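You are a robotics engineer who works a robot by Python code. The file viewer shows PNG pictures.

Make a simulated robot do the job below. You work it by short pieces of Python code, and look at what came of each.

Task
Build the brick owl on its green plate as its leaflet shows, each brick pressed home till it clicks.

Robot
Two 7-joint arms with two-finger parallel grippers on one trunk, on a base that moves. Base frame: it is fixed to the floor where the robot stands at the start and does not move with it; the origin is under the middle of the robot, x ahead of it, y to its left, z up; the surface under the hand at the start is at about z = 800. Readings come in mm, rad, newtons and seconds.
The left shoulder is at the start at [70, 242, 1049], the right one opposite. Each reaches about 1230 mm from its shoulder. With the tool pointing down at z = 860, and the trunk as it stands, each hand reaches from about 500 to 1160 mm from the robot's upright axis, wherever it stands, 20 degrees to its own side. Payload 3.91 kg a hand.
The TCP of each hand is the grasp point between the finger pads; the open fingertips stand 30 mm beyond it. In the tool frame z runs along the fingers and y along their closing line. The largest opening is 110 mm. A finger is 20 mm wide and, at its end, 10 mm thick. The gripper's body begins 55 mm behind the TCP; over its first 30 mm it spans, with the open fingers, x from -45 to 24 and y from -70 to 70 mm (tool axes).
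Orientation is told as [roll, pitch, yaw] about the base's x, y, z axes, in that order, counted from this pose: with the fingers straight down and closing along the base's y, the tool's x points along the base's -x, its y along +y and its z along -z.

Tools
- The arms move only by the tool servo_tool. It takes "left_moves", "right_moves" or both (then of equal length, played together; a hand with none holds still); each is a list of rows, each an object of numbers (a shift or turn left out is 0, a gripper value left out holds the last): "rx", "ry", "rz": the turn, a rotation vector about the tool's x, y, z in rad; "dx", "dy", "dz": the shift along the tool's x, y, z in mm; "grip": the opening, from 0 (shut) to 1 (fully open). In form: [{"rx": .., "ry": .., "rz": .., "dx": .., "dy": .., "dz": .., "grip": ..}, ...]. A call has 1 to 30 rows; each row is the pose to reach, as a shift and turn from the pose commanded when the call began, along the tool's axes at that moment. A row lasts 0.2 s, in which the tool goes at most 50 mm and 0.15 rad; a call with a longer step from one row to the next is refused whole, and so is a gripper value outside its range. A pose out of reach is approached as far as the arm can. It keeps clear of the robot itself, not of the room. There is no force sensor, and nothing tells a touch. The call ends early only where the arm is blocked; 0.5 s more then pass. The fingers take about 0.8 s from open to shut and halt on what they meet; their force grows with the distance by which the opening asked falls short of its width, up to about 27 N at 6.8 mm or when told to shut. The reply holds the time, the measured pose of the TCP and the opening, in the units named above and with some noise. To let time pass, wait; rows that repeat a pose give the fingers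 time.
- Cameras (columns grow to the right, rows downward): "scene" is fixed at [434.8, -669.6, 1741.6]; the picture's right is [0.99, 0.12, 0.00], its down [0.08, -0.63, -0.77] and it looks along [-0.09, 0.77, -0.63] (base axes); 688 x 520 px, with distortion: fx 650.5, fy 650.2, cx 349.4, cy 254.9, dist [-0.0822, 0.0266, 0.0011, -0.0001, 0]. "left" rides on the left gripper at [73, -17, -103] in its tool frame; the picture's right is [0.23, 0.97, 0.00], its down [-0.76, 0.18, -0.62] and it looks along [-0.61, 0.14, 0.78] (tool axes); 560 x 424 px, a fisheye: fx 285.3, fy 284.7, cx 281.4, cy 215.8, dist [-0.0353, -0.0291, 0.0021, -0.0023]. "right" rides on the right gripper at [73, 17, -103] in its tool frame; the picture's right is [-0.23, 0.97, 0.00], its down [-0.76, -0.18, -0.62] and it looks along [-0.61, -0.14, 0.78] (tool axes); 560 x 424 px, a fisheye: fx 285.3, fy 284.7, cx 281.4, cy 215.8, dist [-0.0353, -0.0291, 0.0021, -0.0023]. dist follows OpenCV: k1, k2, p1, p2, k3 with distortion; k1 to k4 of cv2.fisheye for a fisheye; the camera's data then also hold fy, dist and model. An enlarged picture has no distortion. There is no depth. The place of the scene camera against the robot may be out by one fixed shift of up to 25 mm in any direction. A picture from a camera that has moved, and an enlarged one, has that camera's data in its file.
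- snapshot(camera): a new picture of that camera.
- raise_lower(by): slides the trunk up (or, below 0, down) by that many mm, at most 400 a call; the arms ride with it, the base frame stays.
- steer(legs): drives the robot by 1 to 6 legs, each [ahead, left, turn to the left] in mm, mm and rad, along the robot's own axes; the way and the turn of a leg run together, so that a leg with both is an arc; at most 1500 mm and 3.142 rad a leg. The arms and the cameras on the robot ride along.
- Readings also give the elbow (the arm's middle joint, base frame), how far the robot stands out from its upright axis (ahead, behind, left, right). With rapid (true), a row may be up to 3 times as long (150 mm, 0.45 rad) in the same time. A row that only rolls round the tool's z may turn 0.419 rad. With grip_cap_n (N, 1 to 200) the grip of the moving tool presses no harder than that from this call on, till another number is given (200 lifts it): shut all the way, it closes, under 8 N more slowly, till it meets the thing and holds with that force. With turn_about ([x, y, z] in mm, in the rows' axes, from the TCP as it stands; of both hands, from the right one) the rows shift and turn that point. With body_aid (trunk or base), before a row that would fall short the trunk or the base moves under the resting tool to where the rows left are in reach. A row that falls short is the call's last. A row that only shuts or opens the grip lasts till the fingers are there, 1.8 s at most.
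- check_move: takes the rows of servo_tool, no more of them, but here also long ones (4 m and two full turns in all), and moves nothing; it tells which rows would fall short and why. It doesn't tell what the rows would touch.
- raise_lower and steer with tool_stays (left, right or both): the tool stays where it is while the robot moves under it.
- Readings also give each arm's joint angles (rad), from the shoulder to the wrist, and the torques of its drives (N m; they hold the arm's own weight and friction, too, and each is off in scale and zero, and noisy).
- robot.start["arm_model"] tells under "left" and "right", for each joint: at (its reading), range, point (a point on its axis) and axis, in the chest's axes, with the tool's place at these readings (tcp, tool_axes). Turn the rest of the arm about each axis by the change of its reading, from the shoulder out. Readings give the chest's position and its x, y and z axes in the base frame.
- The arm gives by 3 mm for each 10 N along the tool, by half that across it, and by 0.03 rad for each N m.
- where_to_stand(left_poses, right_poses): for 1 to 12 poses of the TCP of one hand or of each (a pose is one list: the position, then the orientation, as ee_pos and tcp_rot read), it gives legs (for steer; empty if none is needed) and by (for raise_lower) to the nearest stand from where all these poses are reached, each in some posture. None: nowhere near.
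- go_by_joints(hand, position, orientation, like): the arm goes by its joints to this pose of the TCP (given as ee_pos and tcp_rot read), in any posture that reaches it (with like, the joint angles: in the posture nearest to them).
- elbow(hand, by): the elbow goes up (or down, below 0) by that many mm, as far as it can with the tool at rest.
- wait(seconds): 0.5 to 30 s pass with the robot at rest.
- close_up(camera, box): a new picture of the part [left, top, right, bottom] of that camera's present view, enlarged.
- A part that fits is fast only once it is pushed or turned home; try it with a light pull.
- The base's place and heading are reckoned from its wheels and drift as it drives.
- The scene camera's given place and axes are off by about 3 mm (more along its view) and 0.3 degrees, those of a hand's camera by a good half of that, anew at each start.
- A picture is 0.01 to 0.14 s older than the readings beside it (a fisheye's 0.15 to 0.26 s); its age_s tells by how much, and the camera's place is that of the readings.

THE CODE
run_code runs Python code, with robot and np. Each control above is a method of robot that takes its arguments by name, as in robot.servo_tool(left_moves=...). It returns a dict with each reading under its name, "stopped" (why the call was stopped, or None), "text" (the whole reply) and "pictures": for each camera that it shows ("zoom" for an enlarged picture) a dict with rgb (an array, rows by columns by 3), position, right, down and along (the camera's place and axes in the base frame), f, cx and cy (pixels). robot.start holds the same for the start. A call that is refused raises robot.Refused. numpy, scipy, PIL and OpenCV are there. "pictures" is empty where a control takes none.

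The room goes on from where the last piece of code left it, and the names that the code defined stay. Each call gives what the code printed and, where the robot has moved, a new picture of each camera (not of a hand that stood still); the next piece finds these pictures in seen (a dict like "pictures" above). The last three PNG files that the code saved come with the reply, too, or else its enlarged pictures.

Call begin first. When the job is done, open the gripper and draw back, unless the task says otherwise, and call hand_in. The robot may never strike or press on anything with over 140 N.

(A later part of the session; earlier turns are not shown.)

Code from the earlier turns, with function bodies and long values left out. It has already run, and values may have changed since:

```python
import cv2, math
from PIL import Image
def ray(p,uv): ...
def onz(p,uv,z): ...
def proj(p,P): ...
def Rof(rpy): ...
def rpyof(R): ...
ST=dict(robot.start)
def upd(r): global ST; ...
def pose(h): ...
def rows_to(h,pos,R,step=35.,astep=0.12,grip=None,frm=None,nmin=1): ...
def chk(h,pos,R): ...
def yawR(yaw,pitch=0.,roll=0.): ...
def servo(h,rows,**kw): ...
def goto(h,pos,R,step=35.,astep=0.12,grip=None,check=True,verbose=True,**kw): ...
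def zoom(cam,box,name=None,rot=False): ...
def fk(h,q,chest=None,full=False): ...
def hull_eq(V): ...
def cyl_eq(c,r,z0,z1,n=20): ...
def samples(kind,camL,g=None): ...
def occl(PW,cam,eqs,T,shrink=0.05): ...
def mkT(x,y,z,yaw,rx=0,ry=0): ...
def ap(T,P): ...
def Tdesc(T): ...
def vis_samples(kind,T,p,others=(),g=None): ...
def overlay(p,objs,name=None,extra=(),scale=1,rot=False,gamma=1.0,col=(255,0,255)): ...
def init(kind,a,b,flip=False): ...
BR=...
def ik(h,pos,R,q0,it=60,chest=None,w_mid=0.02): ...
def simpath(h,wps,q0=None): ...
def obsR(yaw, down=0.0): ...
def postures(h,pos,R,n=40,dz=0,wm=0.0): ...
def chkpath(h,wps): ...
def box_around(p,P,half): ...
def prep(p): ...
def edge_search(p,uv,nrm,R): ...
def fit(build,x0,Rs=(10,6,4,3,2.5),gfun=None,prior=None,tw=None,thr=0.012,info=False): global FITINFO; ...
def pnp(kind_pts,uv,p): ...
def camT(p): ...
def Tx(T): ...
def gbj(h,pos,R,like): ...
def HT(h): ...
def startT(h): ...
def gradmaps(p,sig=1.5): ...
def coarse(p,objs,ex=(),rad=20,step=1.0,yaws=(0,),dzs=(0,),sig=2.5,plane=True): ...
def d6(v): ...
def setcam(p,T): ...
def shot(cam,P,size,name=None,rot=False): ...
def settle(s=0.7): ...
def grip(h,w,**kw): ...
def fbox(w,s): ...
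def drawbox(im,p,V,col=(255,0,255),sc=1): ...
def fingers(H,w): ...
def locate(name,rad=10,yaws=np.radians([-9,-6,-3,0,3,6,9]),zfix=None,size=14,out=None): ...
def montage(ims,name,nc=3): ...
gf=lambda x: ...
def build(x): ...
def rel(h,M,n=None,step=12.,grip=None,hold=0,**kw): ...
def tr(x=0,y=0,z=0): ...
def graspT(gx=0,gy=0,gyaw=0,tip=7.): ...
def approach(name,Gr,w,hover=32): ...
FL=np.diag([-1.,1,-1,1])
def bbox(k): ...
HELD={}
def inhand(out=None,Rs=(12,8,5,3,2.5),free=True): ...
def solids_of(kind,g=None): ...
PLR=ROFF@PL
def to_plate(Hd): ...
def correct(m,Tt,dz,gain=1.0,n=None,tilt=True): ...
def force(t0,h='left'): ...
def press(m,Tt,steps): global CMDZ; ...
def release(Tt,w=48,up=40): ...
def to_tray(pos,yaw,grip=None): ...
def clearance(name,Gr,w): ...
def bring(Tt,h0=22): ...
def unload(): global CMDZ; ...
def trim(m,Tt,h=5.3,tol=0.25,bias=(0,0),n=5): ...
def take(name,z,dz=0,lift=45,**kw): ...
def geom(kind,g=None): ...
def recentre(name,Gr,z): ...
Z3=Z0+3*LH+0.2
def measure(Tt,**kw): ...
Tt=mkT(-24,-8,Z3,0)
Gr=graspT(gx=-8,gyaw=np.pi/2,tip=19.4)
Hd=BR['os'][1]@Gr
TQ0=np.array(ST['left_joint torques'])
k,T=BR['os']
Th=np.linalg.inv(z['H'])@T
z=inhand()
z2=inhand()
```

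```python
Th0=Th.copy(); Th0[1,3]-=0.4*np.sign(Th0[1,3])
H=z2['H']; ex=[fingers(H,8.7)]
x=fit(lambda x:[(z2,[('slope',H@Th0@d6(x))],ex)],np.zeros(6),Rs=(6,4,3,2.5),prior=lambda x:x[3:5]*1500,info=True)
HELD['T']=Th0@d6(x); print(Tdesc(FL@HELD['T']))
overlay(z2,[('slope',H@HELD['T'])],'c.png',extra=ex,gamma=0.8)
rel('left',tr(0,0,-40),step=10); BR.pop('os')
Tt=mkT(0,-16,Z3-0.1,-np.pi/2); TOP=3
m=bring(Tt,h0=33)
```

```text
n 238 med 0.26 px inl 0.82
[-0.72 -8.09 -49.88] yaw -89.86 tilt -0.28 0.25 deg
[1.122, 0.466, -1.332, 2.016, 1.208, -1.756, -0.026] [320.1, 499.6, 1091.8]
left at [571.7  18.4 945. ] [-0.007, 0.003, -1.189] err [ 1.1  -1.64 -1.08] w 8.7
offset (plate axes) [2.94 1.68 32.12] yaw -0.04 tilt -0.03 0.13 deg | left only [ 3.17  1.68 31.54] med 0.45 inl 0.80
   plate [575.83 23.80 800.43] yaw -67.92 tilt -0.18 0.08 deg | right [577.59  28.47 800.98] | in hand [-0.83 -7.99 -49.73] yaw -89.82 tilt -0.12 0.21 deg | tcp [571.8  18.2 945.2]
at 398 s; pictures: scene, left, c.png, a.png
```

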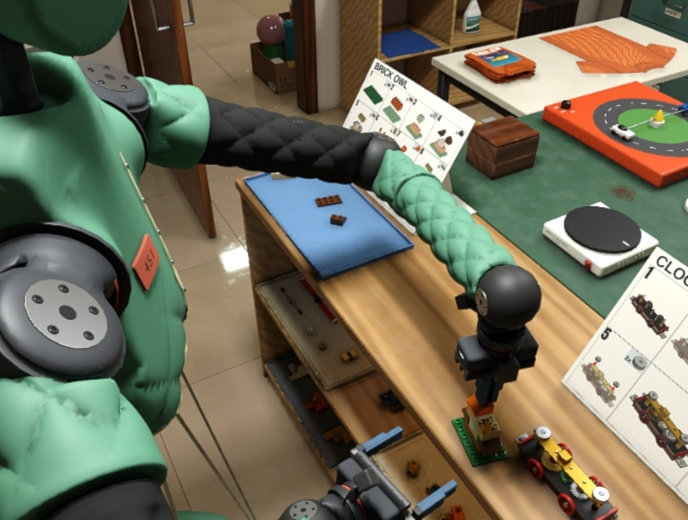

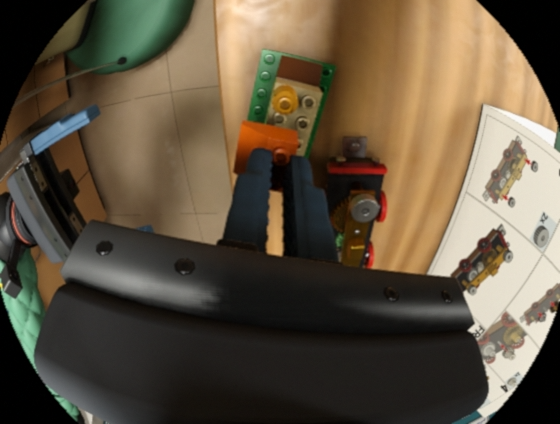

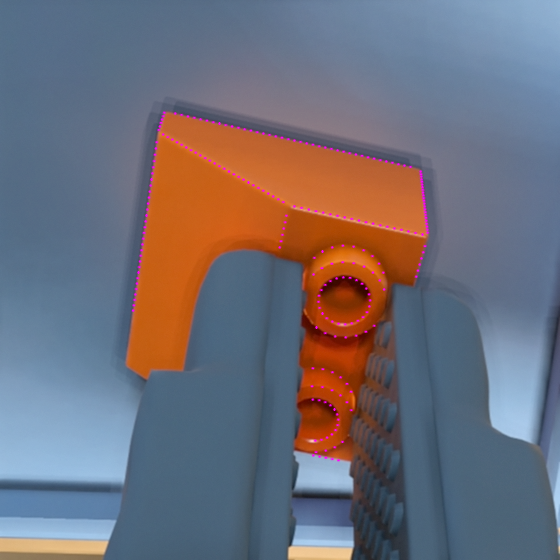

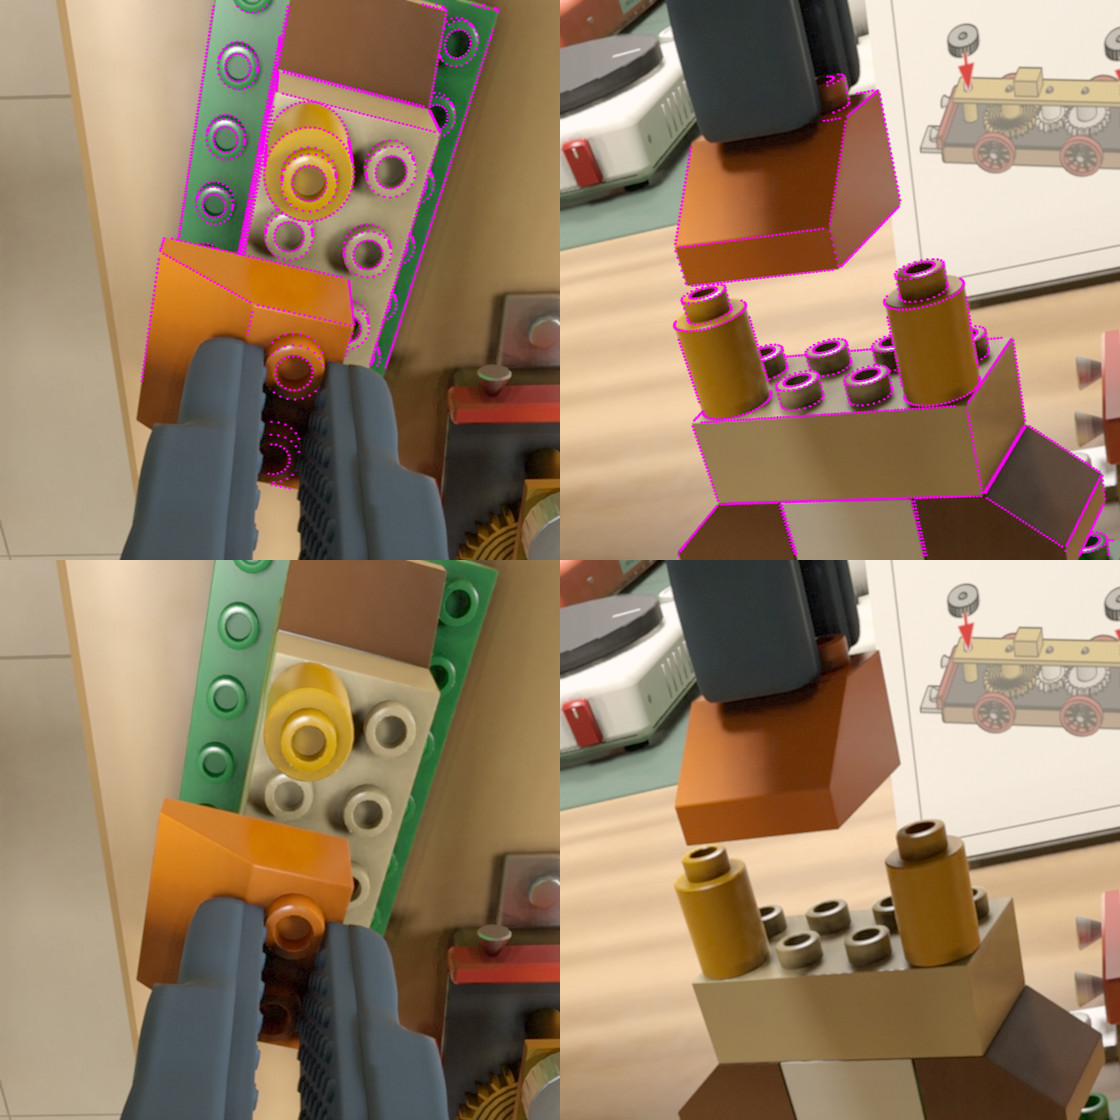

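```python
correct(m,Tt,26); m=measure(Tt)
correct(m,Tt,21); m=measure(Tt)
m=trim(m,Tt,h=20.5,tol=0.3,n=6)
CMDZ=m['Ew'][2,3]; TQ0=np.array(ST['left_joint torques'])
if np.abs(m['Ew'][0,3]).max()<0.4: m=press(m,Tt,[2.5,2.5])
```

```text
offset (plate axes) [0.36 0.95 25.91] yaw -0.10 tilt -0.10 0.09 deg | left only [ 0.49  1.04 25.63] med 0.40 inl 0.81
   plate [575.21 24.78 800.44] yaw -67.95 tilt -0.16 0.12 deg | right [577.66  28.76 800.9 ] | in hand [-0.86 -8.01 -49.74] yaw -89.85 tilt -0.12 0.14 deg | tcp [570.   22.2 939.4]
offset (plate axes) [-0.42 -0.71 21.48] yaw -0.04 tilt -0.09 0.09 deg | left only [-0.35 -0.6  21.5 ] med 0.39 inl 0.83
   plate [575.07 23.86 800.36] yaw -68.02 tilt -0.23 0.11 deg | right [577.83  28.96 800.86] | in hand [-0.86 -8.05 -49.90] yaw -89.85 tilt -0.14 0.14 deg | tcp [567.6  21.5 934.9]
offset (plate axes) [0.12 -0.49 20.58] yaw -0.07 tilt -0.08 0.07 deg | left only [ 0.22 -0.43 20.34] med 0.40 inl 0.82
offset (plate axes) [-1.03 -0.05 21.18] yaw -0.07 tilt -0.07 0.12 deg | left only [-0.95  0.05 21.04] med 0.39 inl 0.83
offset (plate axes) [-0.79 -0.77 20.26] yaw -0.06 tilt -0.06 0.08 deg | left only [-0.7  -0.7  20.09] med 0.39 inl 0.82
offset (plate axes) [0.24 0.20 20.82] yaw -0.08 tilt -0.07 0.10 deg | left only [ 0.39  0.25 20.32] med 0.40 inl 0.82
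commanded height 18.3 force [ 0.31 -0.04 -3.93]
offset (plate axes) [0.92 0.20 19.43] yaw 0.24 tilt -0.16 -0.16 deg | left only [ 0.97  0.3  19.36] med 0.40 inl 0.82
   plate [575.47 25.52 800.96] yaw -68.07 tilt -0.20 0.15 deg | right [577.85  29.04 800.87] | in hand [-0.84 -8.06 -49.88] yaw -89.86 tilt -0.11 0.14 deg | tcp [569.1  22.5 933.7]
commanded height 15.8 force [  1.39  -1.2  -11.31]
offset (plate axes) [0.86 0.26 19.26] yaw 0.21 tilt -0.24 -0.65 deg | left only [ 0.81  0.38 18.89] med 0.41 inl 0.81
   plate [575.50 25.50 800.87] yaw -68.10 tilt -0.20 0.20 deg | right [577.79  28.71 800.85] | in hand [-0.68 -8.11 -49.80] yaw -89.86 tilt 0.26 0.07 deg | tcp [569.2  22.7 933.4]
at 408 s; pictures: scene, left, a.png
```

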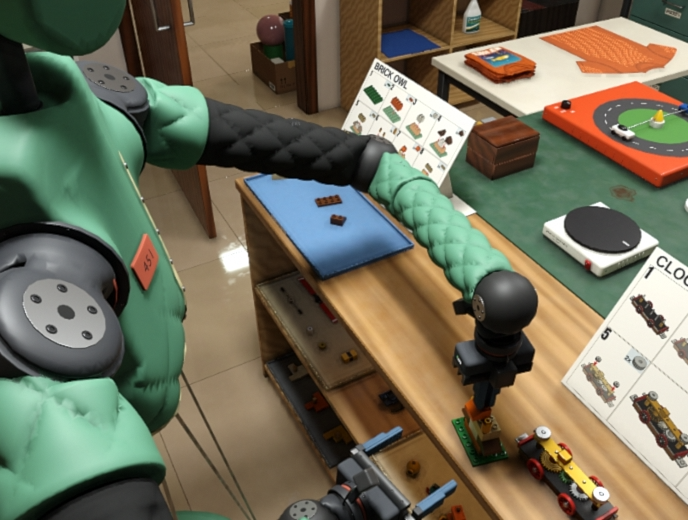

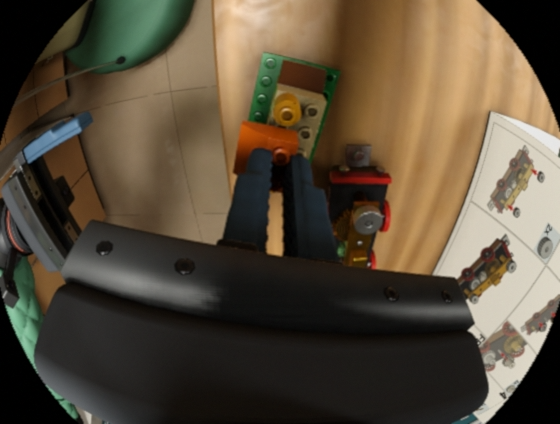

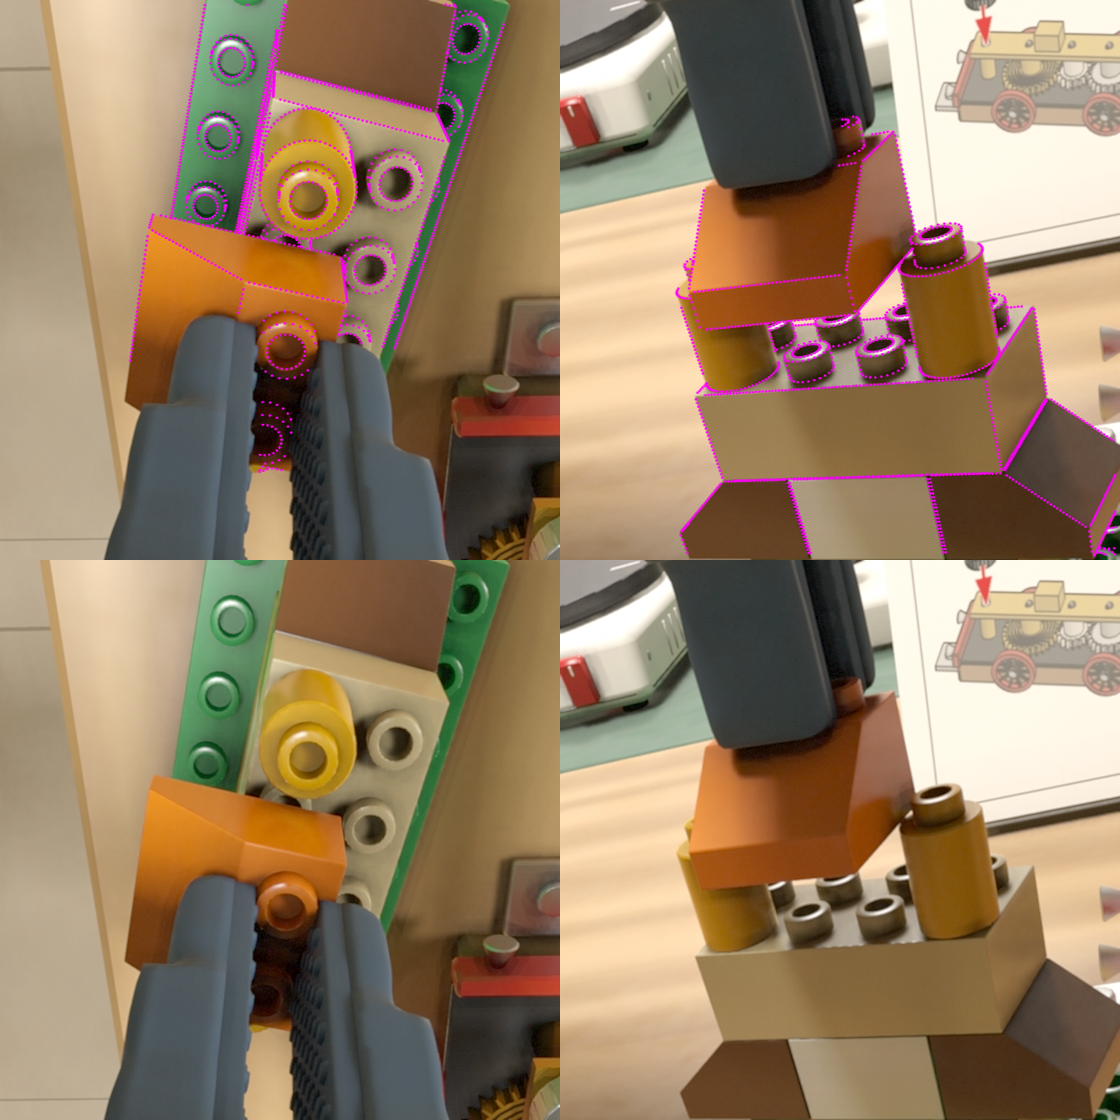

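```python
m=press(m,Tt,[-6.5])
correct(m,tr(0,-13,0)@Tt,22); m=measure(Tt)
correct(m,tr(0,-13,0)@Tt,8); m=measure(Tt)
m=trim(m,Tt,h=7,tol=0.4,bias=(0,-12.5),n=3)
```

```text
commanded height 22.3 force [-0.14  0.35 -0.03]
offset (plate axes) [0.99 0.21 21.94] yaw 0.22 tilt -0.27 -0.58 deg | left only [ 1.07  0.31 21.56] med 0.40 inl 0.82
   plate [575.84 25.30 800.58] yaw -68.03 tilt -0.22 0.13 deg | right [577.92  28.88 800.89] | in hand [-0.63 -8.12 -49.78] yaw -89.90 tilt 0.45 0.00 deg | tcp [570.   21.1 935.1]
offset (plate axes) [-0.70 -13.62 22.07] yaw 0.23 tilt -0.14 -0.05 deg | left only [ -0.72 -13.58  22.01] med 0.41 inl 0.82
   plate [576.20 25.53 801.11] yaw -67.88 tilt -0.18 0.01 deg | right [577.77  28.66 800.88] | in hand [-0.56 -8.11 -49.83] yaw -89.78 tilt 0.51 0.05 deg | tcp [556.2  17.6 936.3]
offset (plate axes) [0.60 -12.48 7.93] yaw -0.21 tilt 0.26 -0.10 deg | left only [  0.63 -12.42   7.96] med 0.41 inl 0.81
   plate [575.45 24.21 799.70] yaw -67.93 tilt -0.19 0.17 deg | right [577.72  28.52 800.92] | in hand [-0.52 -8.11 -50.02] yaw -89.67 tilt 0.51 0.04 deg | tcp [557.3  14.5 920.6]
offset (plate axes) [0.15 -12.03 7.04] yaw -0.22 tilt 0.22 -0.17 deg | left only [  0.21 -12.01   6.85] med 0.41 inl 0.82
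offset (plate axes) [-0.30 -12.81 6.59] yaw 0.30 tilt 0.12 -0.07 deg | left only [ -0.31 -12.72   6.62] med 0.42 inl 0.82
at 417 s; pictures: scene, left, a.png
```

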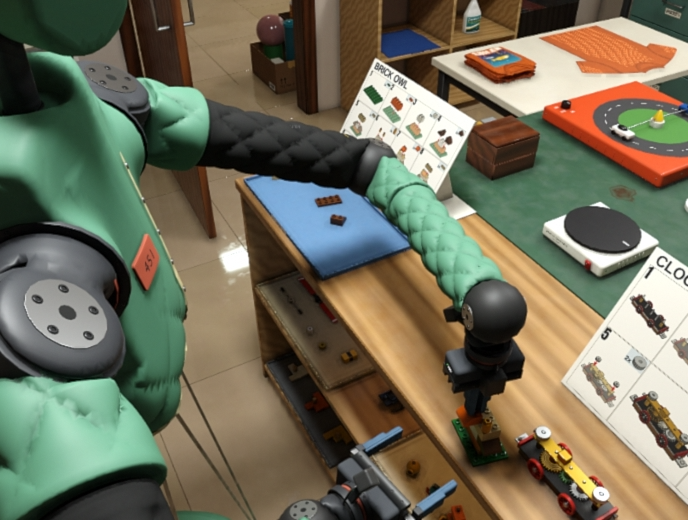

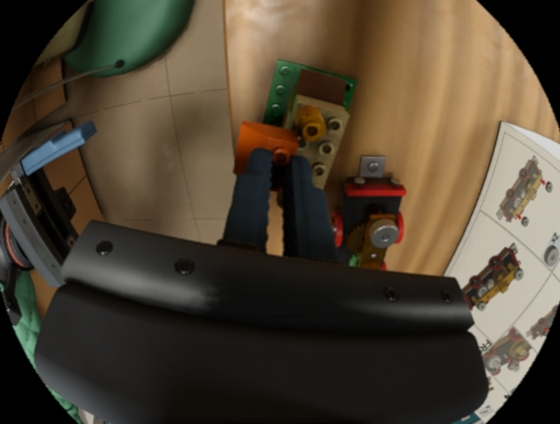

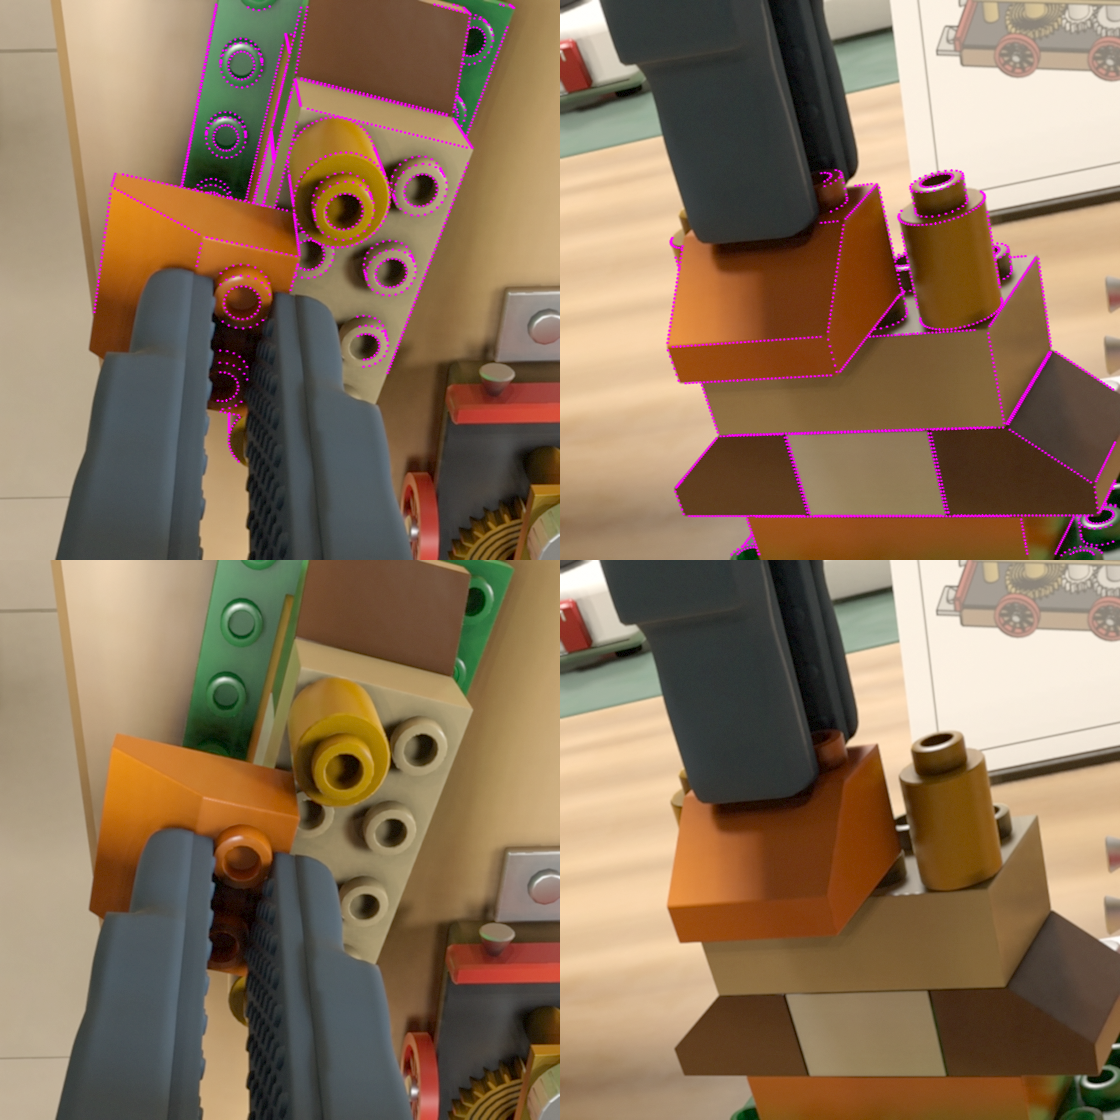

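```python
for y in(-9,-5.5,-2,0):
    correct(m,tr(0,y,0)@Tt,6.8,tilt=False,n=2); m=measure(Tt)
    if abs(m['Ew'][1,3]-y)>1.8: print('lagging'); break
```

```text
offset (plate axes) [0.06 -8.77 6.95] yaw -0.16 tilt 0.13 0.04 deg | left only [ 0.21 -8.77  6.65] med 0.40 inl 0.83
   plate [575.62 24.49 799.57] yaw -67.91 tilt -0.24 0.04 deg | right [577.78  28.59 800.89] | in hand [-0.55 -8.07 -49.95] yaw -89.63 tilt 0.44 -0.02 deg | tcp [560.6  17.4 919.4]
offset (plate axes) [0.13 -5.59 7.18] yaw -0.13 tilt 0.18 0.03 deg | left only [ 0.24 -5.5   7.02] med 0.38 inl 0.84
   plate [574.96 25.02 800.13] yaw -67.96 tilt -0.26 0.14 deg | right [577.85  28.67 800.91] | in hand [-0.60 -8.10 -49.90] yaw -89.67 tilt 0.41 0.05 deg | tcp [563.3  20.4 920.7]
offset (plate axes) [0.00 -2.00 6.97] yaw 0.39 tilt 0.14 0.19 deg | left only [ 0.13 -1.98  6.82] med 0.37 inl 0.84
   plate [575.81 23.55 799.91] yaw -68.03 tilt -0.15 0.06 deg | right [577.85  28.68 800.93] | in hand [-0.68 -8.08 -49.81] yaw -89.71 tilt 0.34 0.06 deg | tcp [567.   19.4 920.2]
offset (plate axes) [-0.25 0.05 5.95] yaw -0.08 tilt 0.11 0.26 deg | left only [-0.19  0.1   5.85] med 0.40 inl 0.83
   plate [575.20 24.19 799.94] yaw -68.06 tilt -0.23 0.09 deg | right [577.83  28.63 800.95] | in hand [-0.70 -8.08 -49.80] yaw -89.71 tilt 0.29 0.06 deg | tcp [568.8  21.  918.7]
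at 422 s; pictures: scene, left, a.png
```

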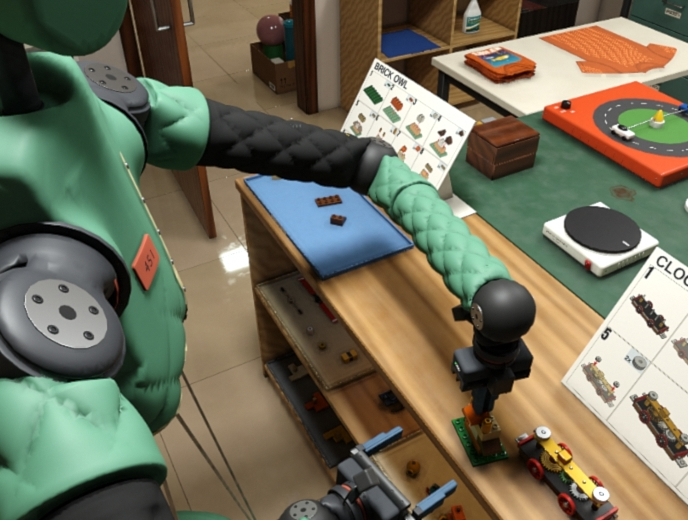

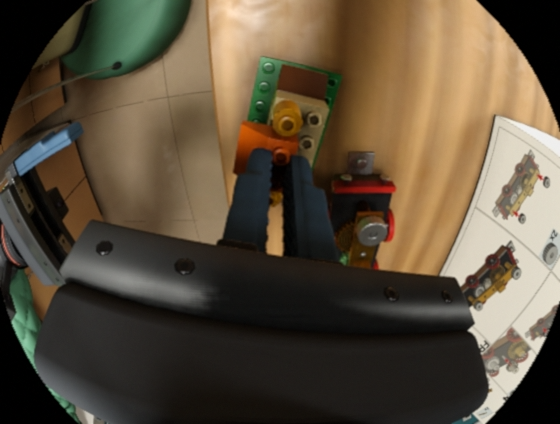

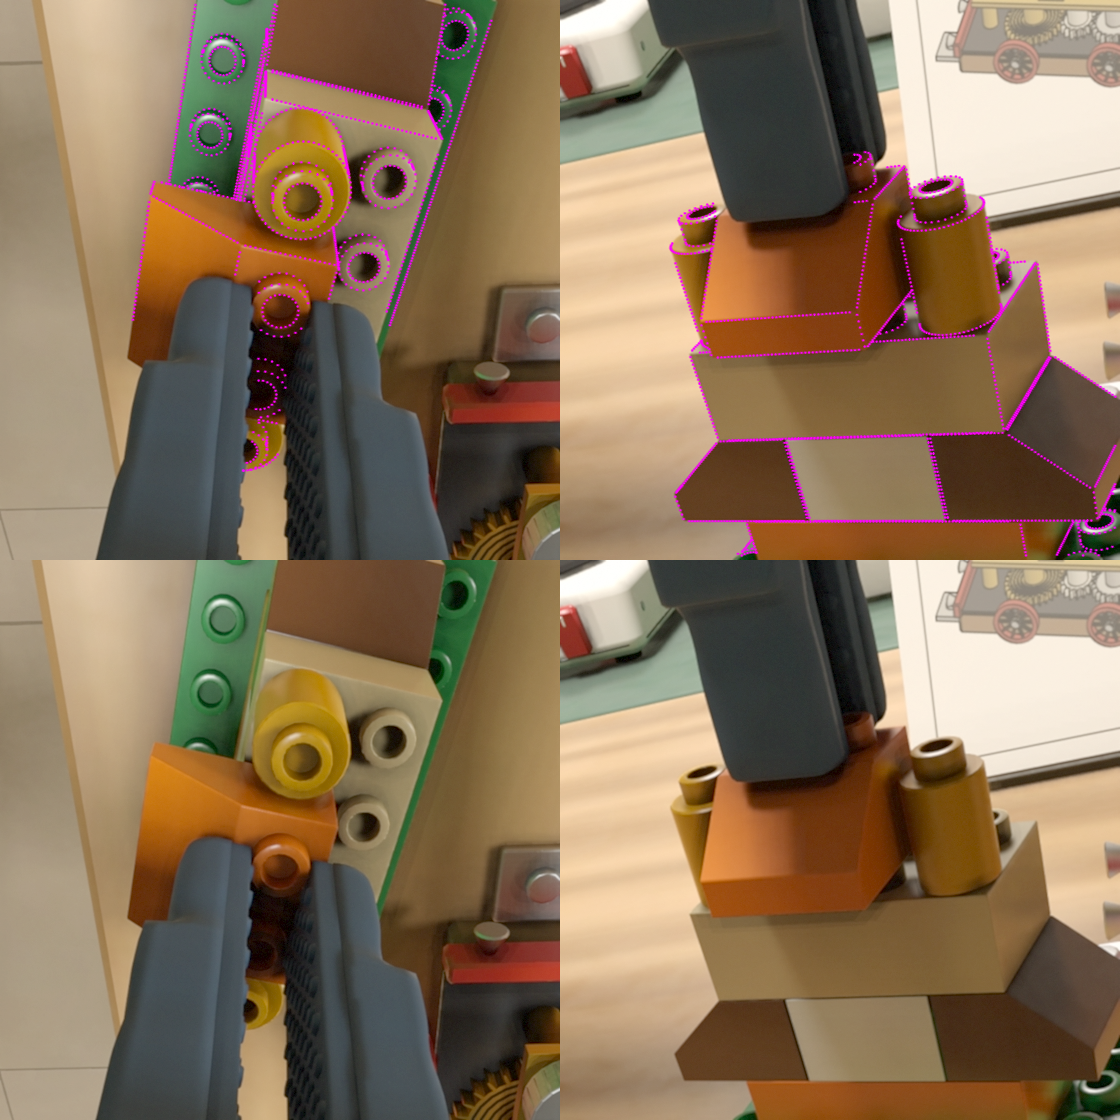

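```python
CMDZ=m['Ew'][2,3]; TQ0=np.array(ST['left_joint torques'])
m=press(m,Tt,[3,2.5,2.5])
if m['Ew'][2,3]<0.6: m=press(m,Tt,[3])
```

```text
commanded height 3.0 force [-0.12  0.08 -0.02]
offset (plate axes) [-0.16 0.03 3.51] yaw 0.17 tilt 0.08 0.32 deg | left only [-0.11  0.09  3.52] med 0.40 inl 0.83
   plate [575.86 24.79 799.58] yaw -68.33 tilt -0.19 0.08 deg | right [577.89  28.94 800.97] | in hand [-0.71 -8.10 -49.87] yaw -89.73 tilt 0.22 0.05 deg | tcp [569.1  21.  916. ]
commanded height 0.5 force [ 0.26  0.25 -5.07]
offset (plate axes) [-0.16 0.04 2.33] yaw 0.16 tilt 0.03 0.29 deg | left only [-0.11  0.05  2.14] med 0.39 inl 0.83
   plate [574.69 25.78 800.80] yaw -68.34 tilt -0.14 0.06 deg | right [577.83  28.89 800.88] | in hand [-0.73 -8.06 -49.77] yaw -89.73 tilt 0.21 0.05 deg | tcp [568.1  22.5 915.9]
commanded height -2.0 force [-1.6  -1.72 -5.27]
offset (plate axes) [-0.16 0.01 0.12] yaw 0.21 tilt 0.20 0.34 deg | left only [-0.12  0.08  0.17] med 0.38 inl 0.83
   plate [574.48 24.79 800.48] yaw -68.39 tilt -0.23 0.10 deg | right [577.56  28.68 800.93] | in hand [-0.73 -8.09 -49.88] yaw -89.75 tilt 0.18 0.08 deg | tcp [567.7  21.3 913.3]
commanded height -5.0 force [  0.62  -1.07 -13.29]
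offset (plate axes) [-0.16 0.00 0.12] yaw 0.19 tilt 0.14 0.33 deg | left only [-0.13  0.06  0.08] med 0.37 inl 0.82
   plate [574.61 24.74 800.46] yaw -68.39 tilt -0.23 0.06 deg | right [577.26  28.44 800.91] | in hand [-0.73 -8.10 -49.90] yaw -89.75 tilt 0.15 0.05 deg | tcp [567.8  21.4 913.3]
at 428 s; pictures: scene, left, a.png
```

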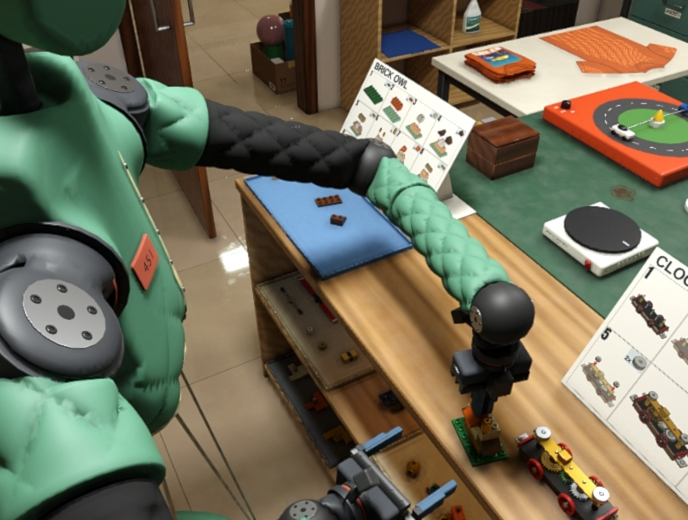

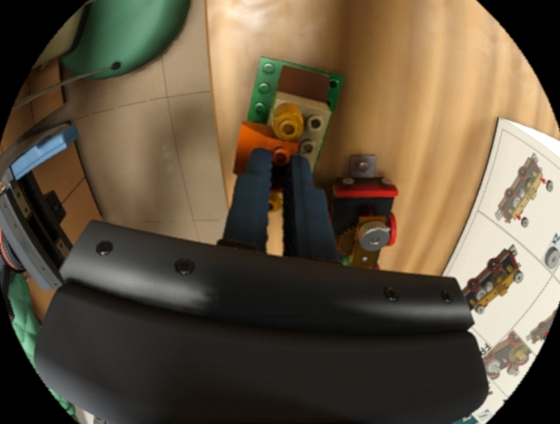

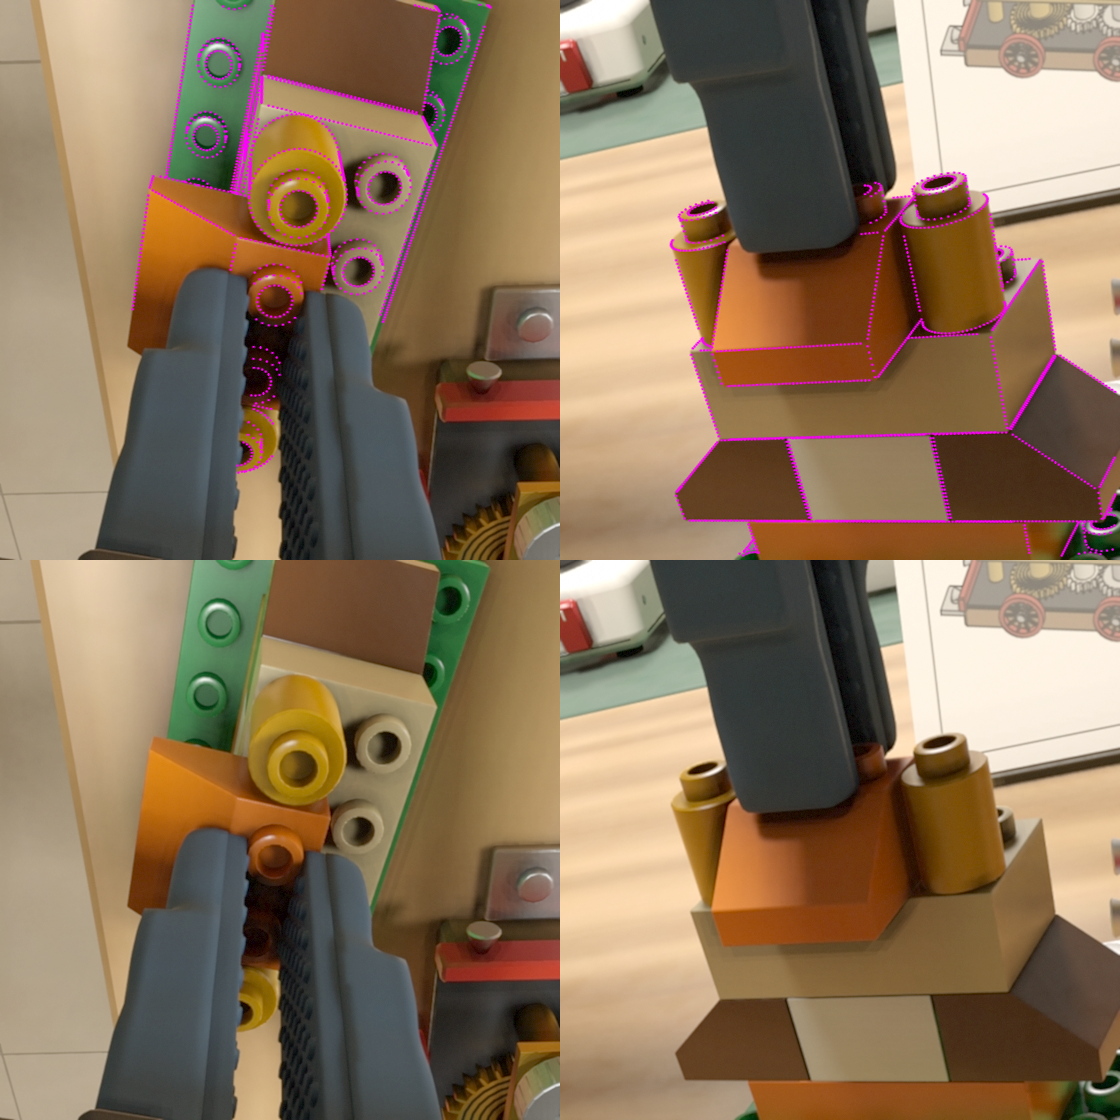

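```python
unload(); release(Tt,w=20)
zz=shot('right',ap(PLR,[[0,0,55]]),55,'b.png')
Gr=graspT(gx=0,gy=-2,gyaw=-np.pi/2,tip=10)
clearance('t14',Gr,71)
Hd=BR['t14'][1]@Gr; print(np.degrees(rpyof(Hd[:3,:3])))
to_tray([Hd[0,3],Hd[1,3],930],rpyof(Hd[:3,:3])[2],grip=71/110)
goto('left',Hd[:3,3]+[0,0,25],Hd[:3,:3]); settle()
z=locate('t14',rad=4,yaws=np.radians([-2,0,2]),size=30)
im=z['ov']
Hd=BR['t14'][1]@Gr
for s in(-1,1):
    u=proj(z,ap(Hd,[(x,s*y,30) for x,y in((-10,35.5),(10,35.5),(10,46),(-10,46))]))
    cv2.polylines(im,[np.round(u).astype(np.int32)],True,(0,255,0),1,cv2.LINE_AA)
Image.fromarray(im).resize((1120,1120),Image.BICUBIC).save('a.png')
```

```text
unloaded [-0.98 -0.14 -1.56]
t14 yaw -76 {'rim': 1.6}
[  0.     0.   -76.48]
left at [ 75.9 794.7 931.5] [-0.003, 0.004, -1.327] err [-4.62 -1.37  1.5 ] w 70.7
[0.909, 1.916, -1.473, 1.908, 1.604, -0.998, -1.635] [-314.4, 629.1, 1394.2]
left at [ 83.6 795.4 869. ] [0.005, -0.001, -1.336] err [ 3.08 -0.67 -0.31] w 70.7
t14 [80.06 798.05 803.50] yaw 13.40 tilt 0.00 0.00 deg med 0.20 inl 0.92 f 653.6
at 442 s; pictures: scene, left, b.png, a.png
```

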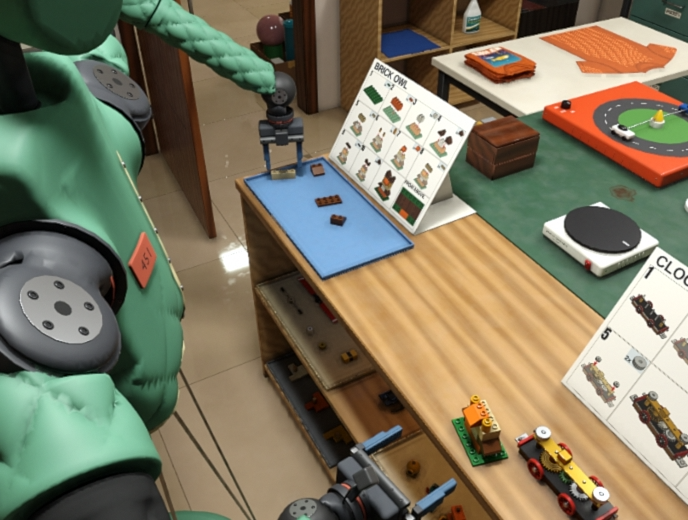

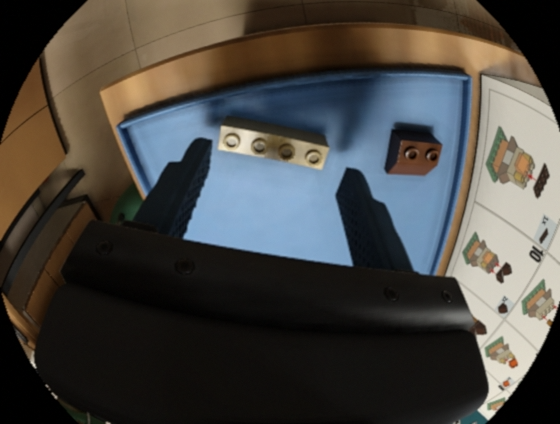

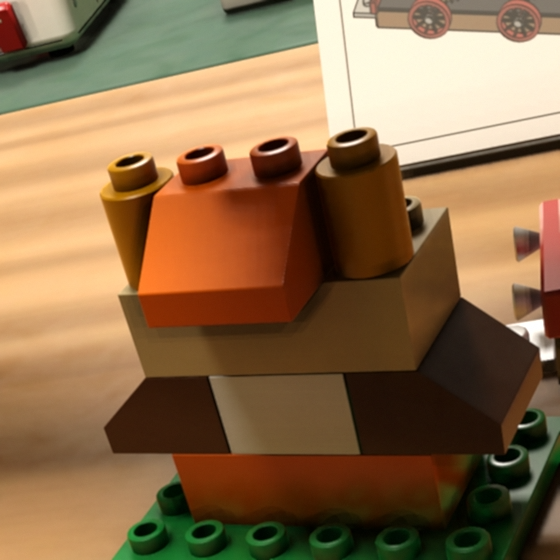

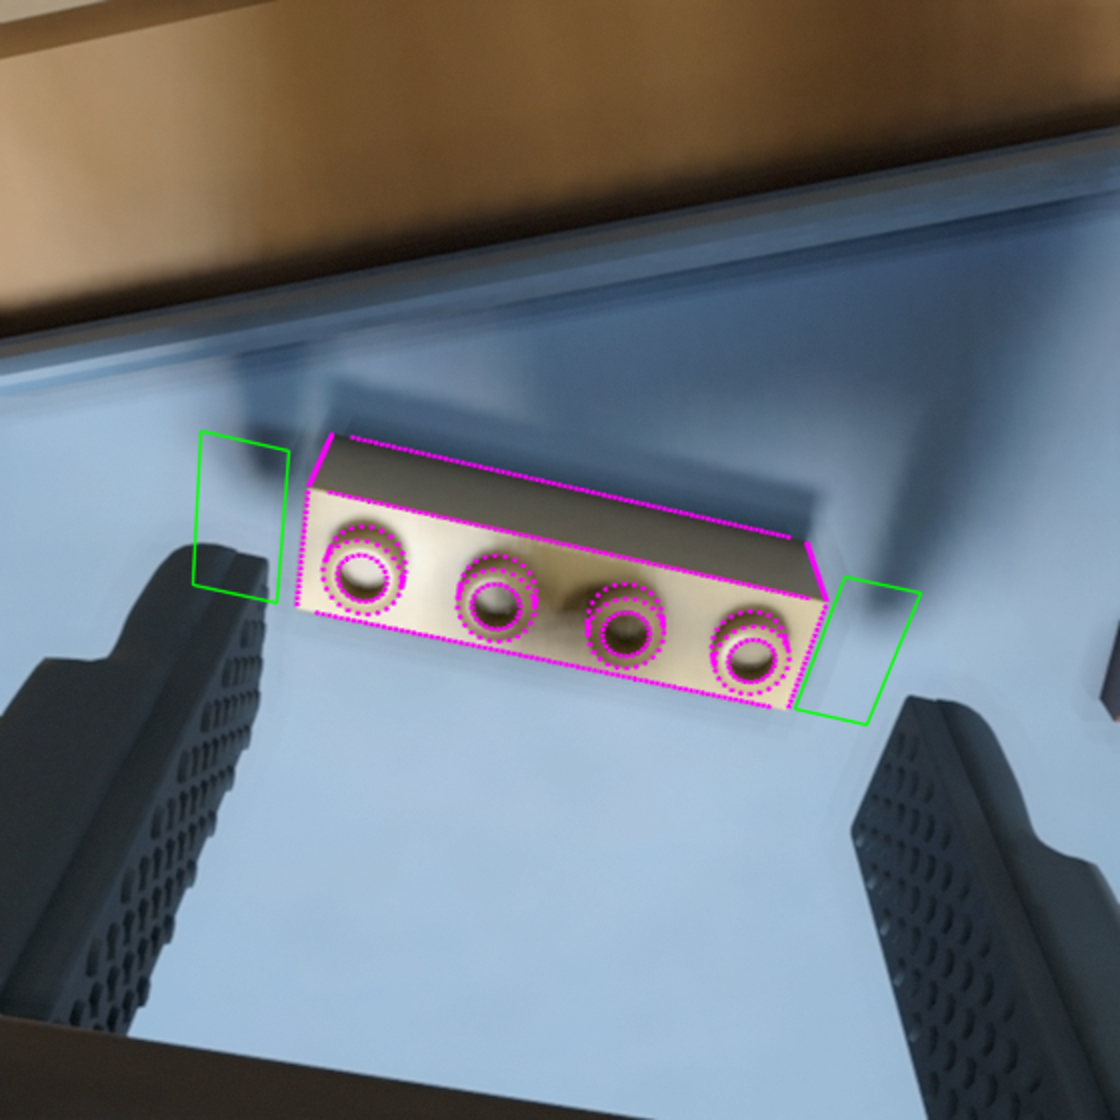

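```python
Gr=graspT(gx=0,gy=-1,gyaw=-np.pi/2,tip=7.5)
z=approach('t14',Gr,72,hover=26)
e=np.linalg.inv(BR['t14'][1]@Gr)@z['H']
if np.abs(e[:3,3]).max()>0.8: z=recentre('t14',Gr,z)
z=take('t14',z)
```

```text
left at [ 80.1 798.5 867.1] [-0.008, -0.005, -1.338] err [-0.19  1.43  0.1 ] w 77.5
t14 [79.67 798.16 803.37] yaw 13.41 tilt 0.00 0.00 deg med 0.31 inl 0.87 f 921.7
t14 [79.80 798.16 803.89] yaw 13.38 tilt 0.00 0.00 deg med 0.29 inl 0.88 f 867.7
t14 [79.70 799.48 804.30] yaw 13.47 tilt 0.00 0.00 deg med 0.37 inl 0.87 f 808.1
tool in brick frame [-0.88 -1.53 37.13] yaw -90.38 tilt -0.43 0.00 deg reading [ 78.9 798.1 840.7]
t14 [79.04 798.65 802.60] yaw 13.42 tilt 0.00 0.00 deg med 0.34 inl 0.89 f 802.3
tool in brick frame [-0.26 -0.54 38.26] yaw -89.86 tilt -0.01 -0.11 deg
closed 62.3
in hand [-0.30 -0.03 -37.87] yaw 89.97 tilt -0.42 -0.16 deg med 0.38 inl 0.82 w 62.3
at 453 s; pictures: scene, left, a.png, c.png
```

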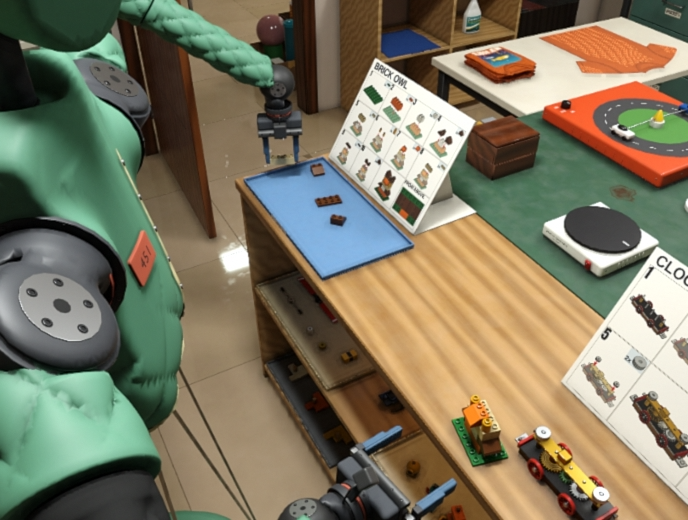

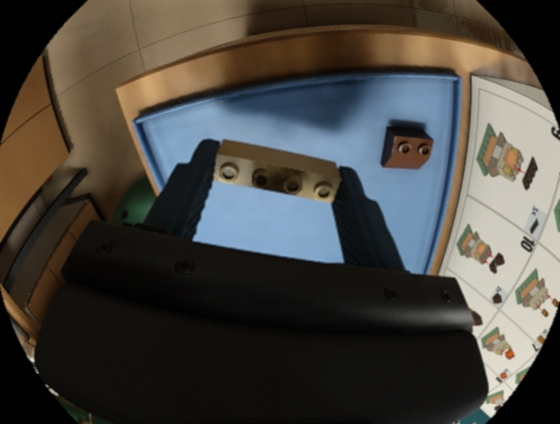

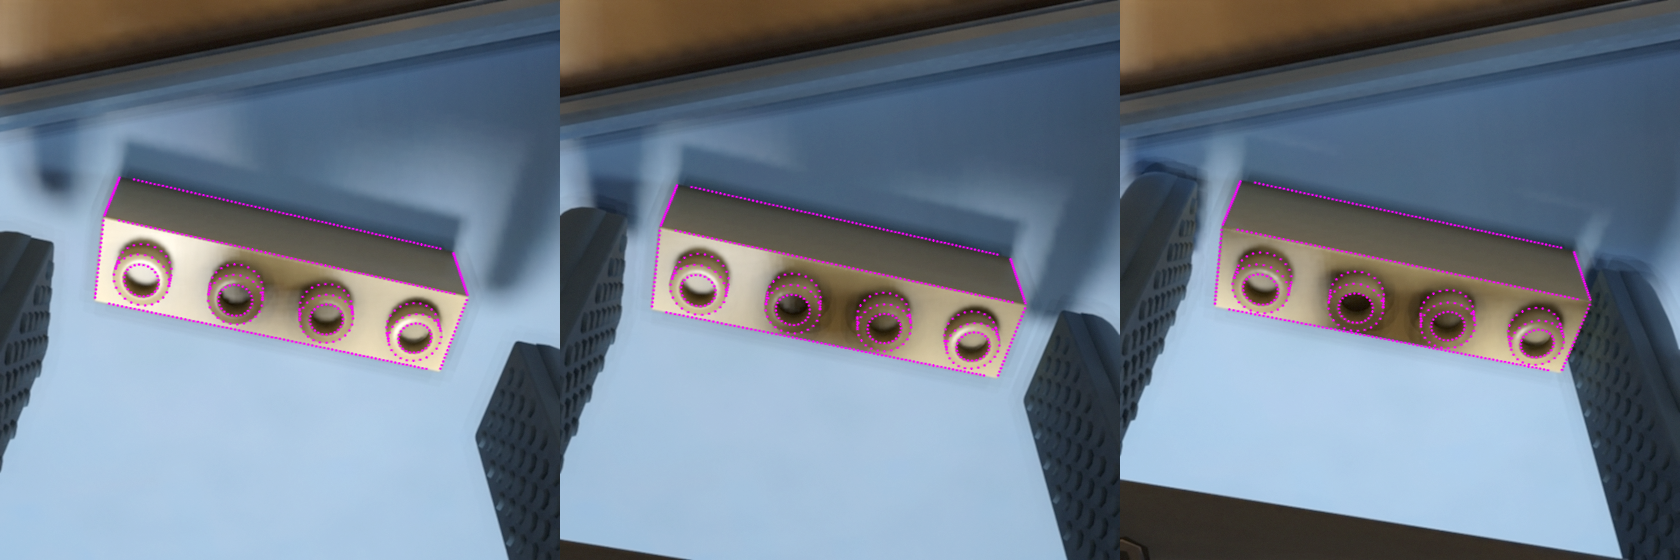

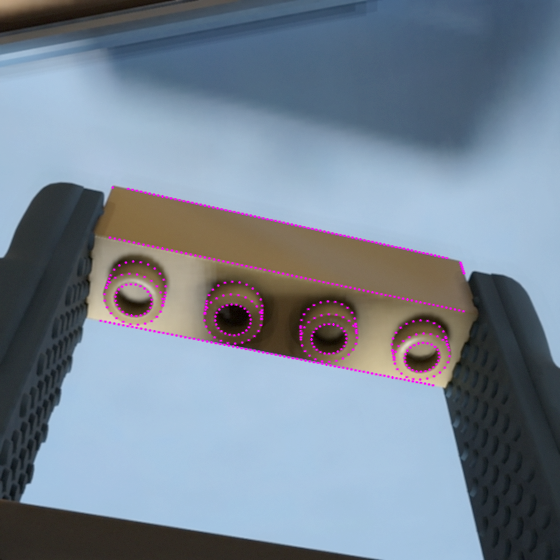

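```python
Tt=mkT(0,8,Z3,np.pi); TOP=4
m=bring(tr(0,2,0)@Tt,h0=31)
correct(m,tr(0,2,0)@Tt,24); m=measure(Tt)
```

```text
[1.141, 0.468, -1.344, 1.983, 1.223, -1.74, 1.518] [324.5, 500.1, 1100.6]
left at [583.8  31.3 932.8] [-0.009, 0.015, 0.378] err [-1.13  2.46 -0.14] w 62.3
offset (plate axes) [-2.24 -0.98 32.56] yaw -0.05 tilt -0.40 -0.67 deg | left only [-2.35 -0.48 31.84] med 0.37 inl 0.84
   plate [574.94 25.17 800.20] yaw -68.25 tilt -0.16 0.16 deg | right [578.58  27.95 798.21] | in hand [-0.77 -0.16 -37.22] yaw 89.92 tilt -0.25 -0.07 deg | tcp [583.7  31.2 932.9]
offset (plate axes) [-0.22 1.40 24.13] yaw -0.03 tilt 0.02 0.44 deg | left only [-0.2   1.34 24.01] med 0.40 inl 0.84
   plate [575.75 24.60 800.55] yaw -68.29 tilt -0.16 0.24 deg | right [579.05  28.39 797.99] | in hand [-0.68 -0.16 -37.19] yaw 89.95 tilt -0.53 -0.11 deg | tcp [585.3  28.7 924.8]
at 465 s; pictures: scene, left, a.png
```

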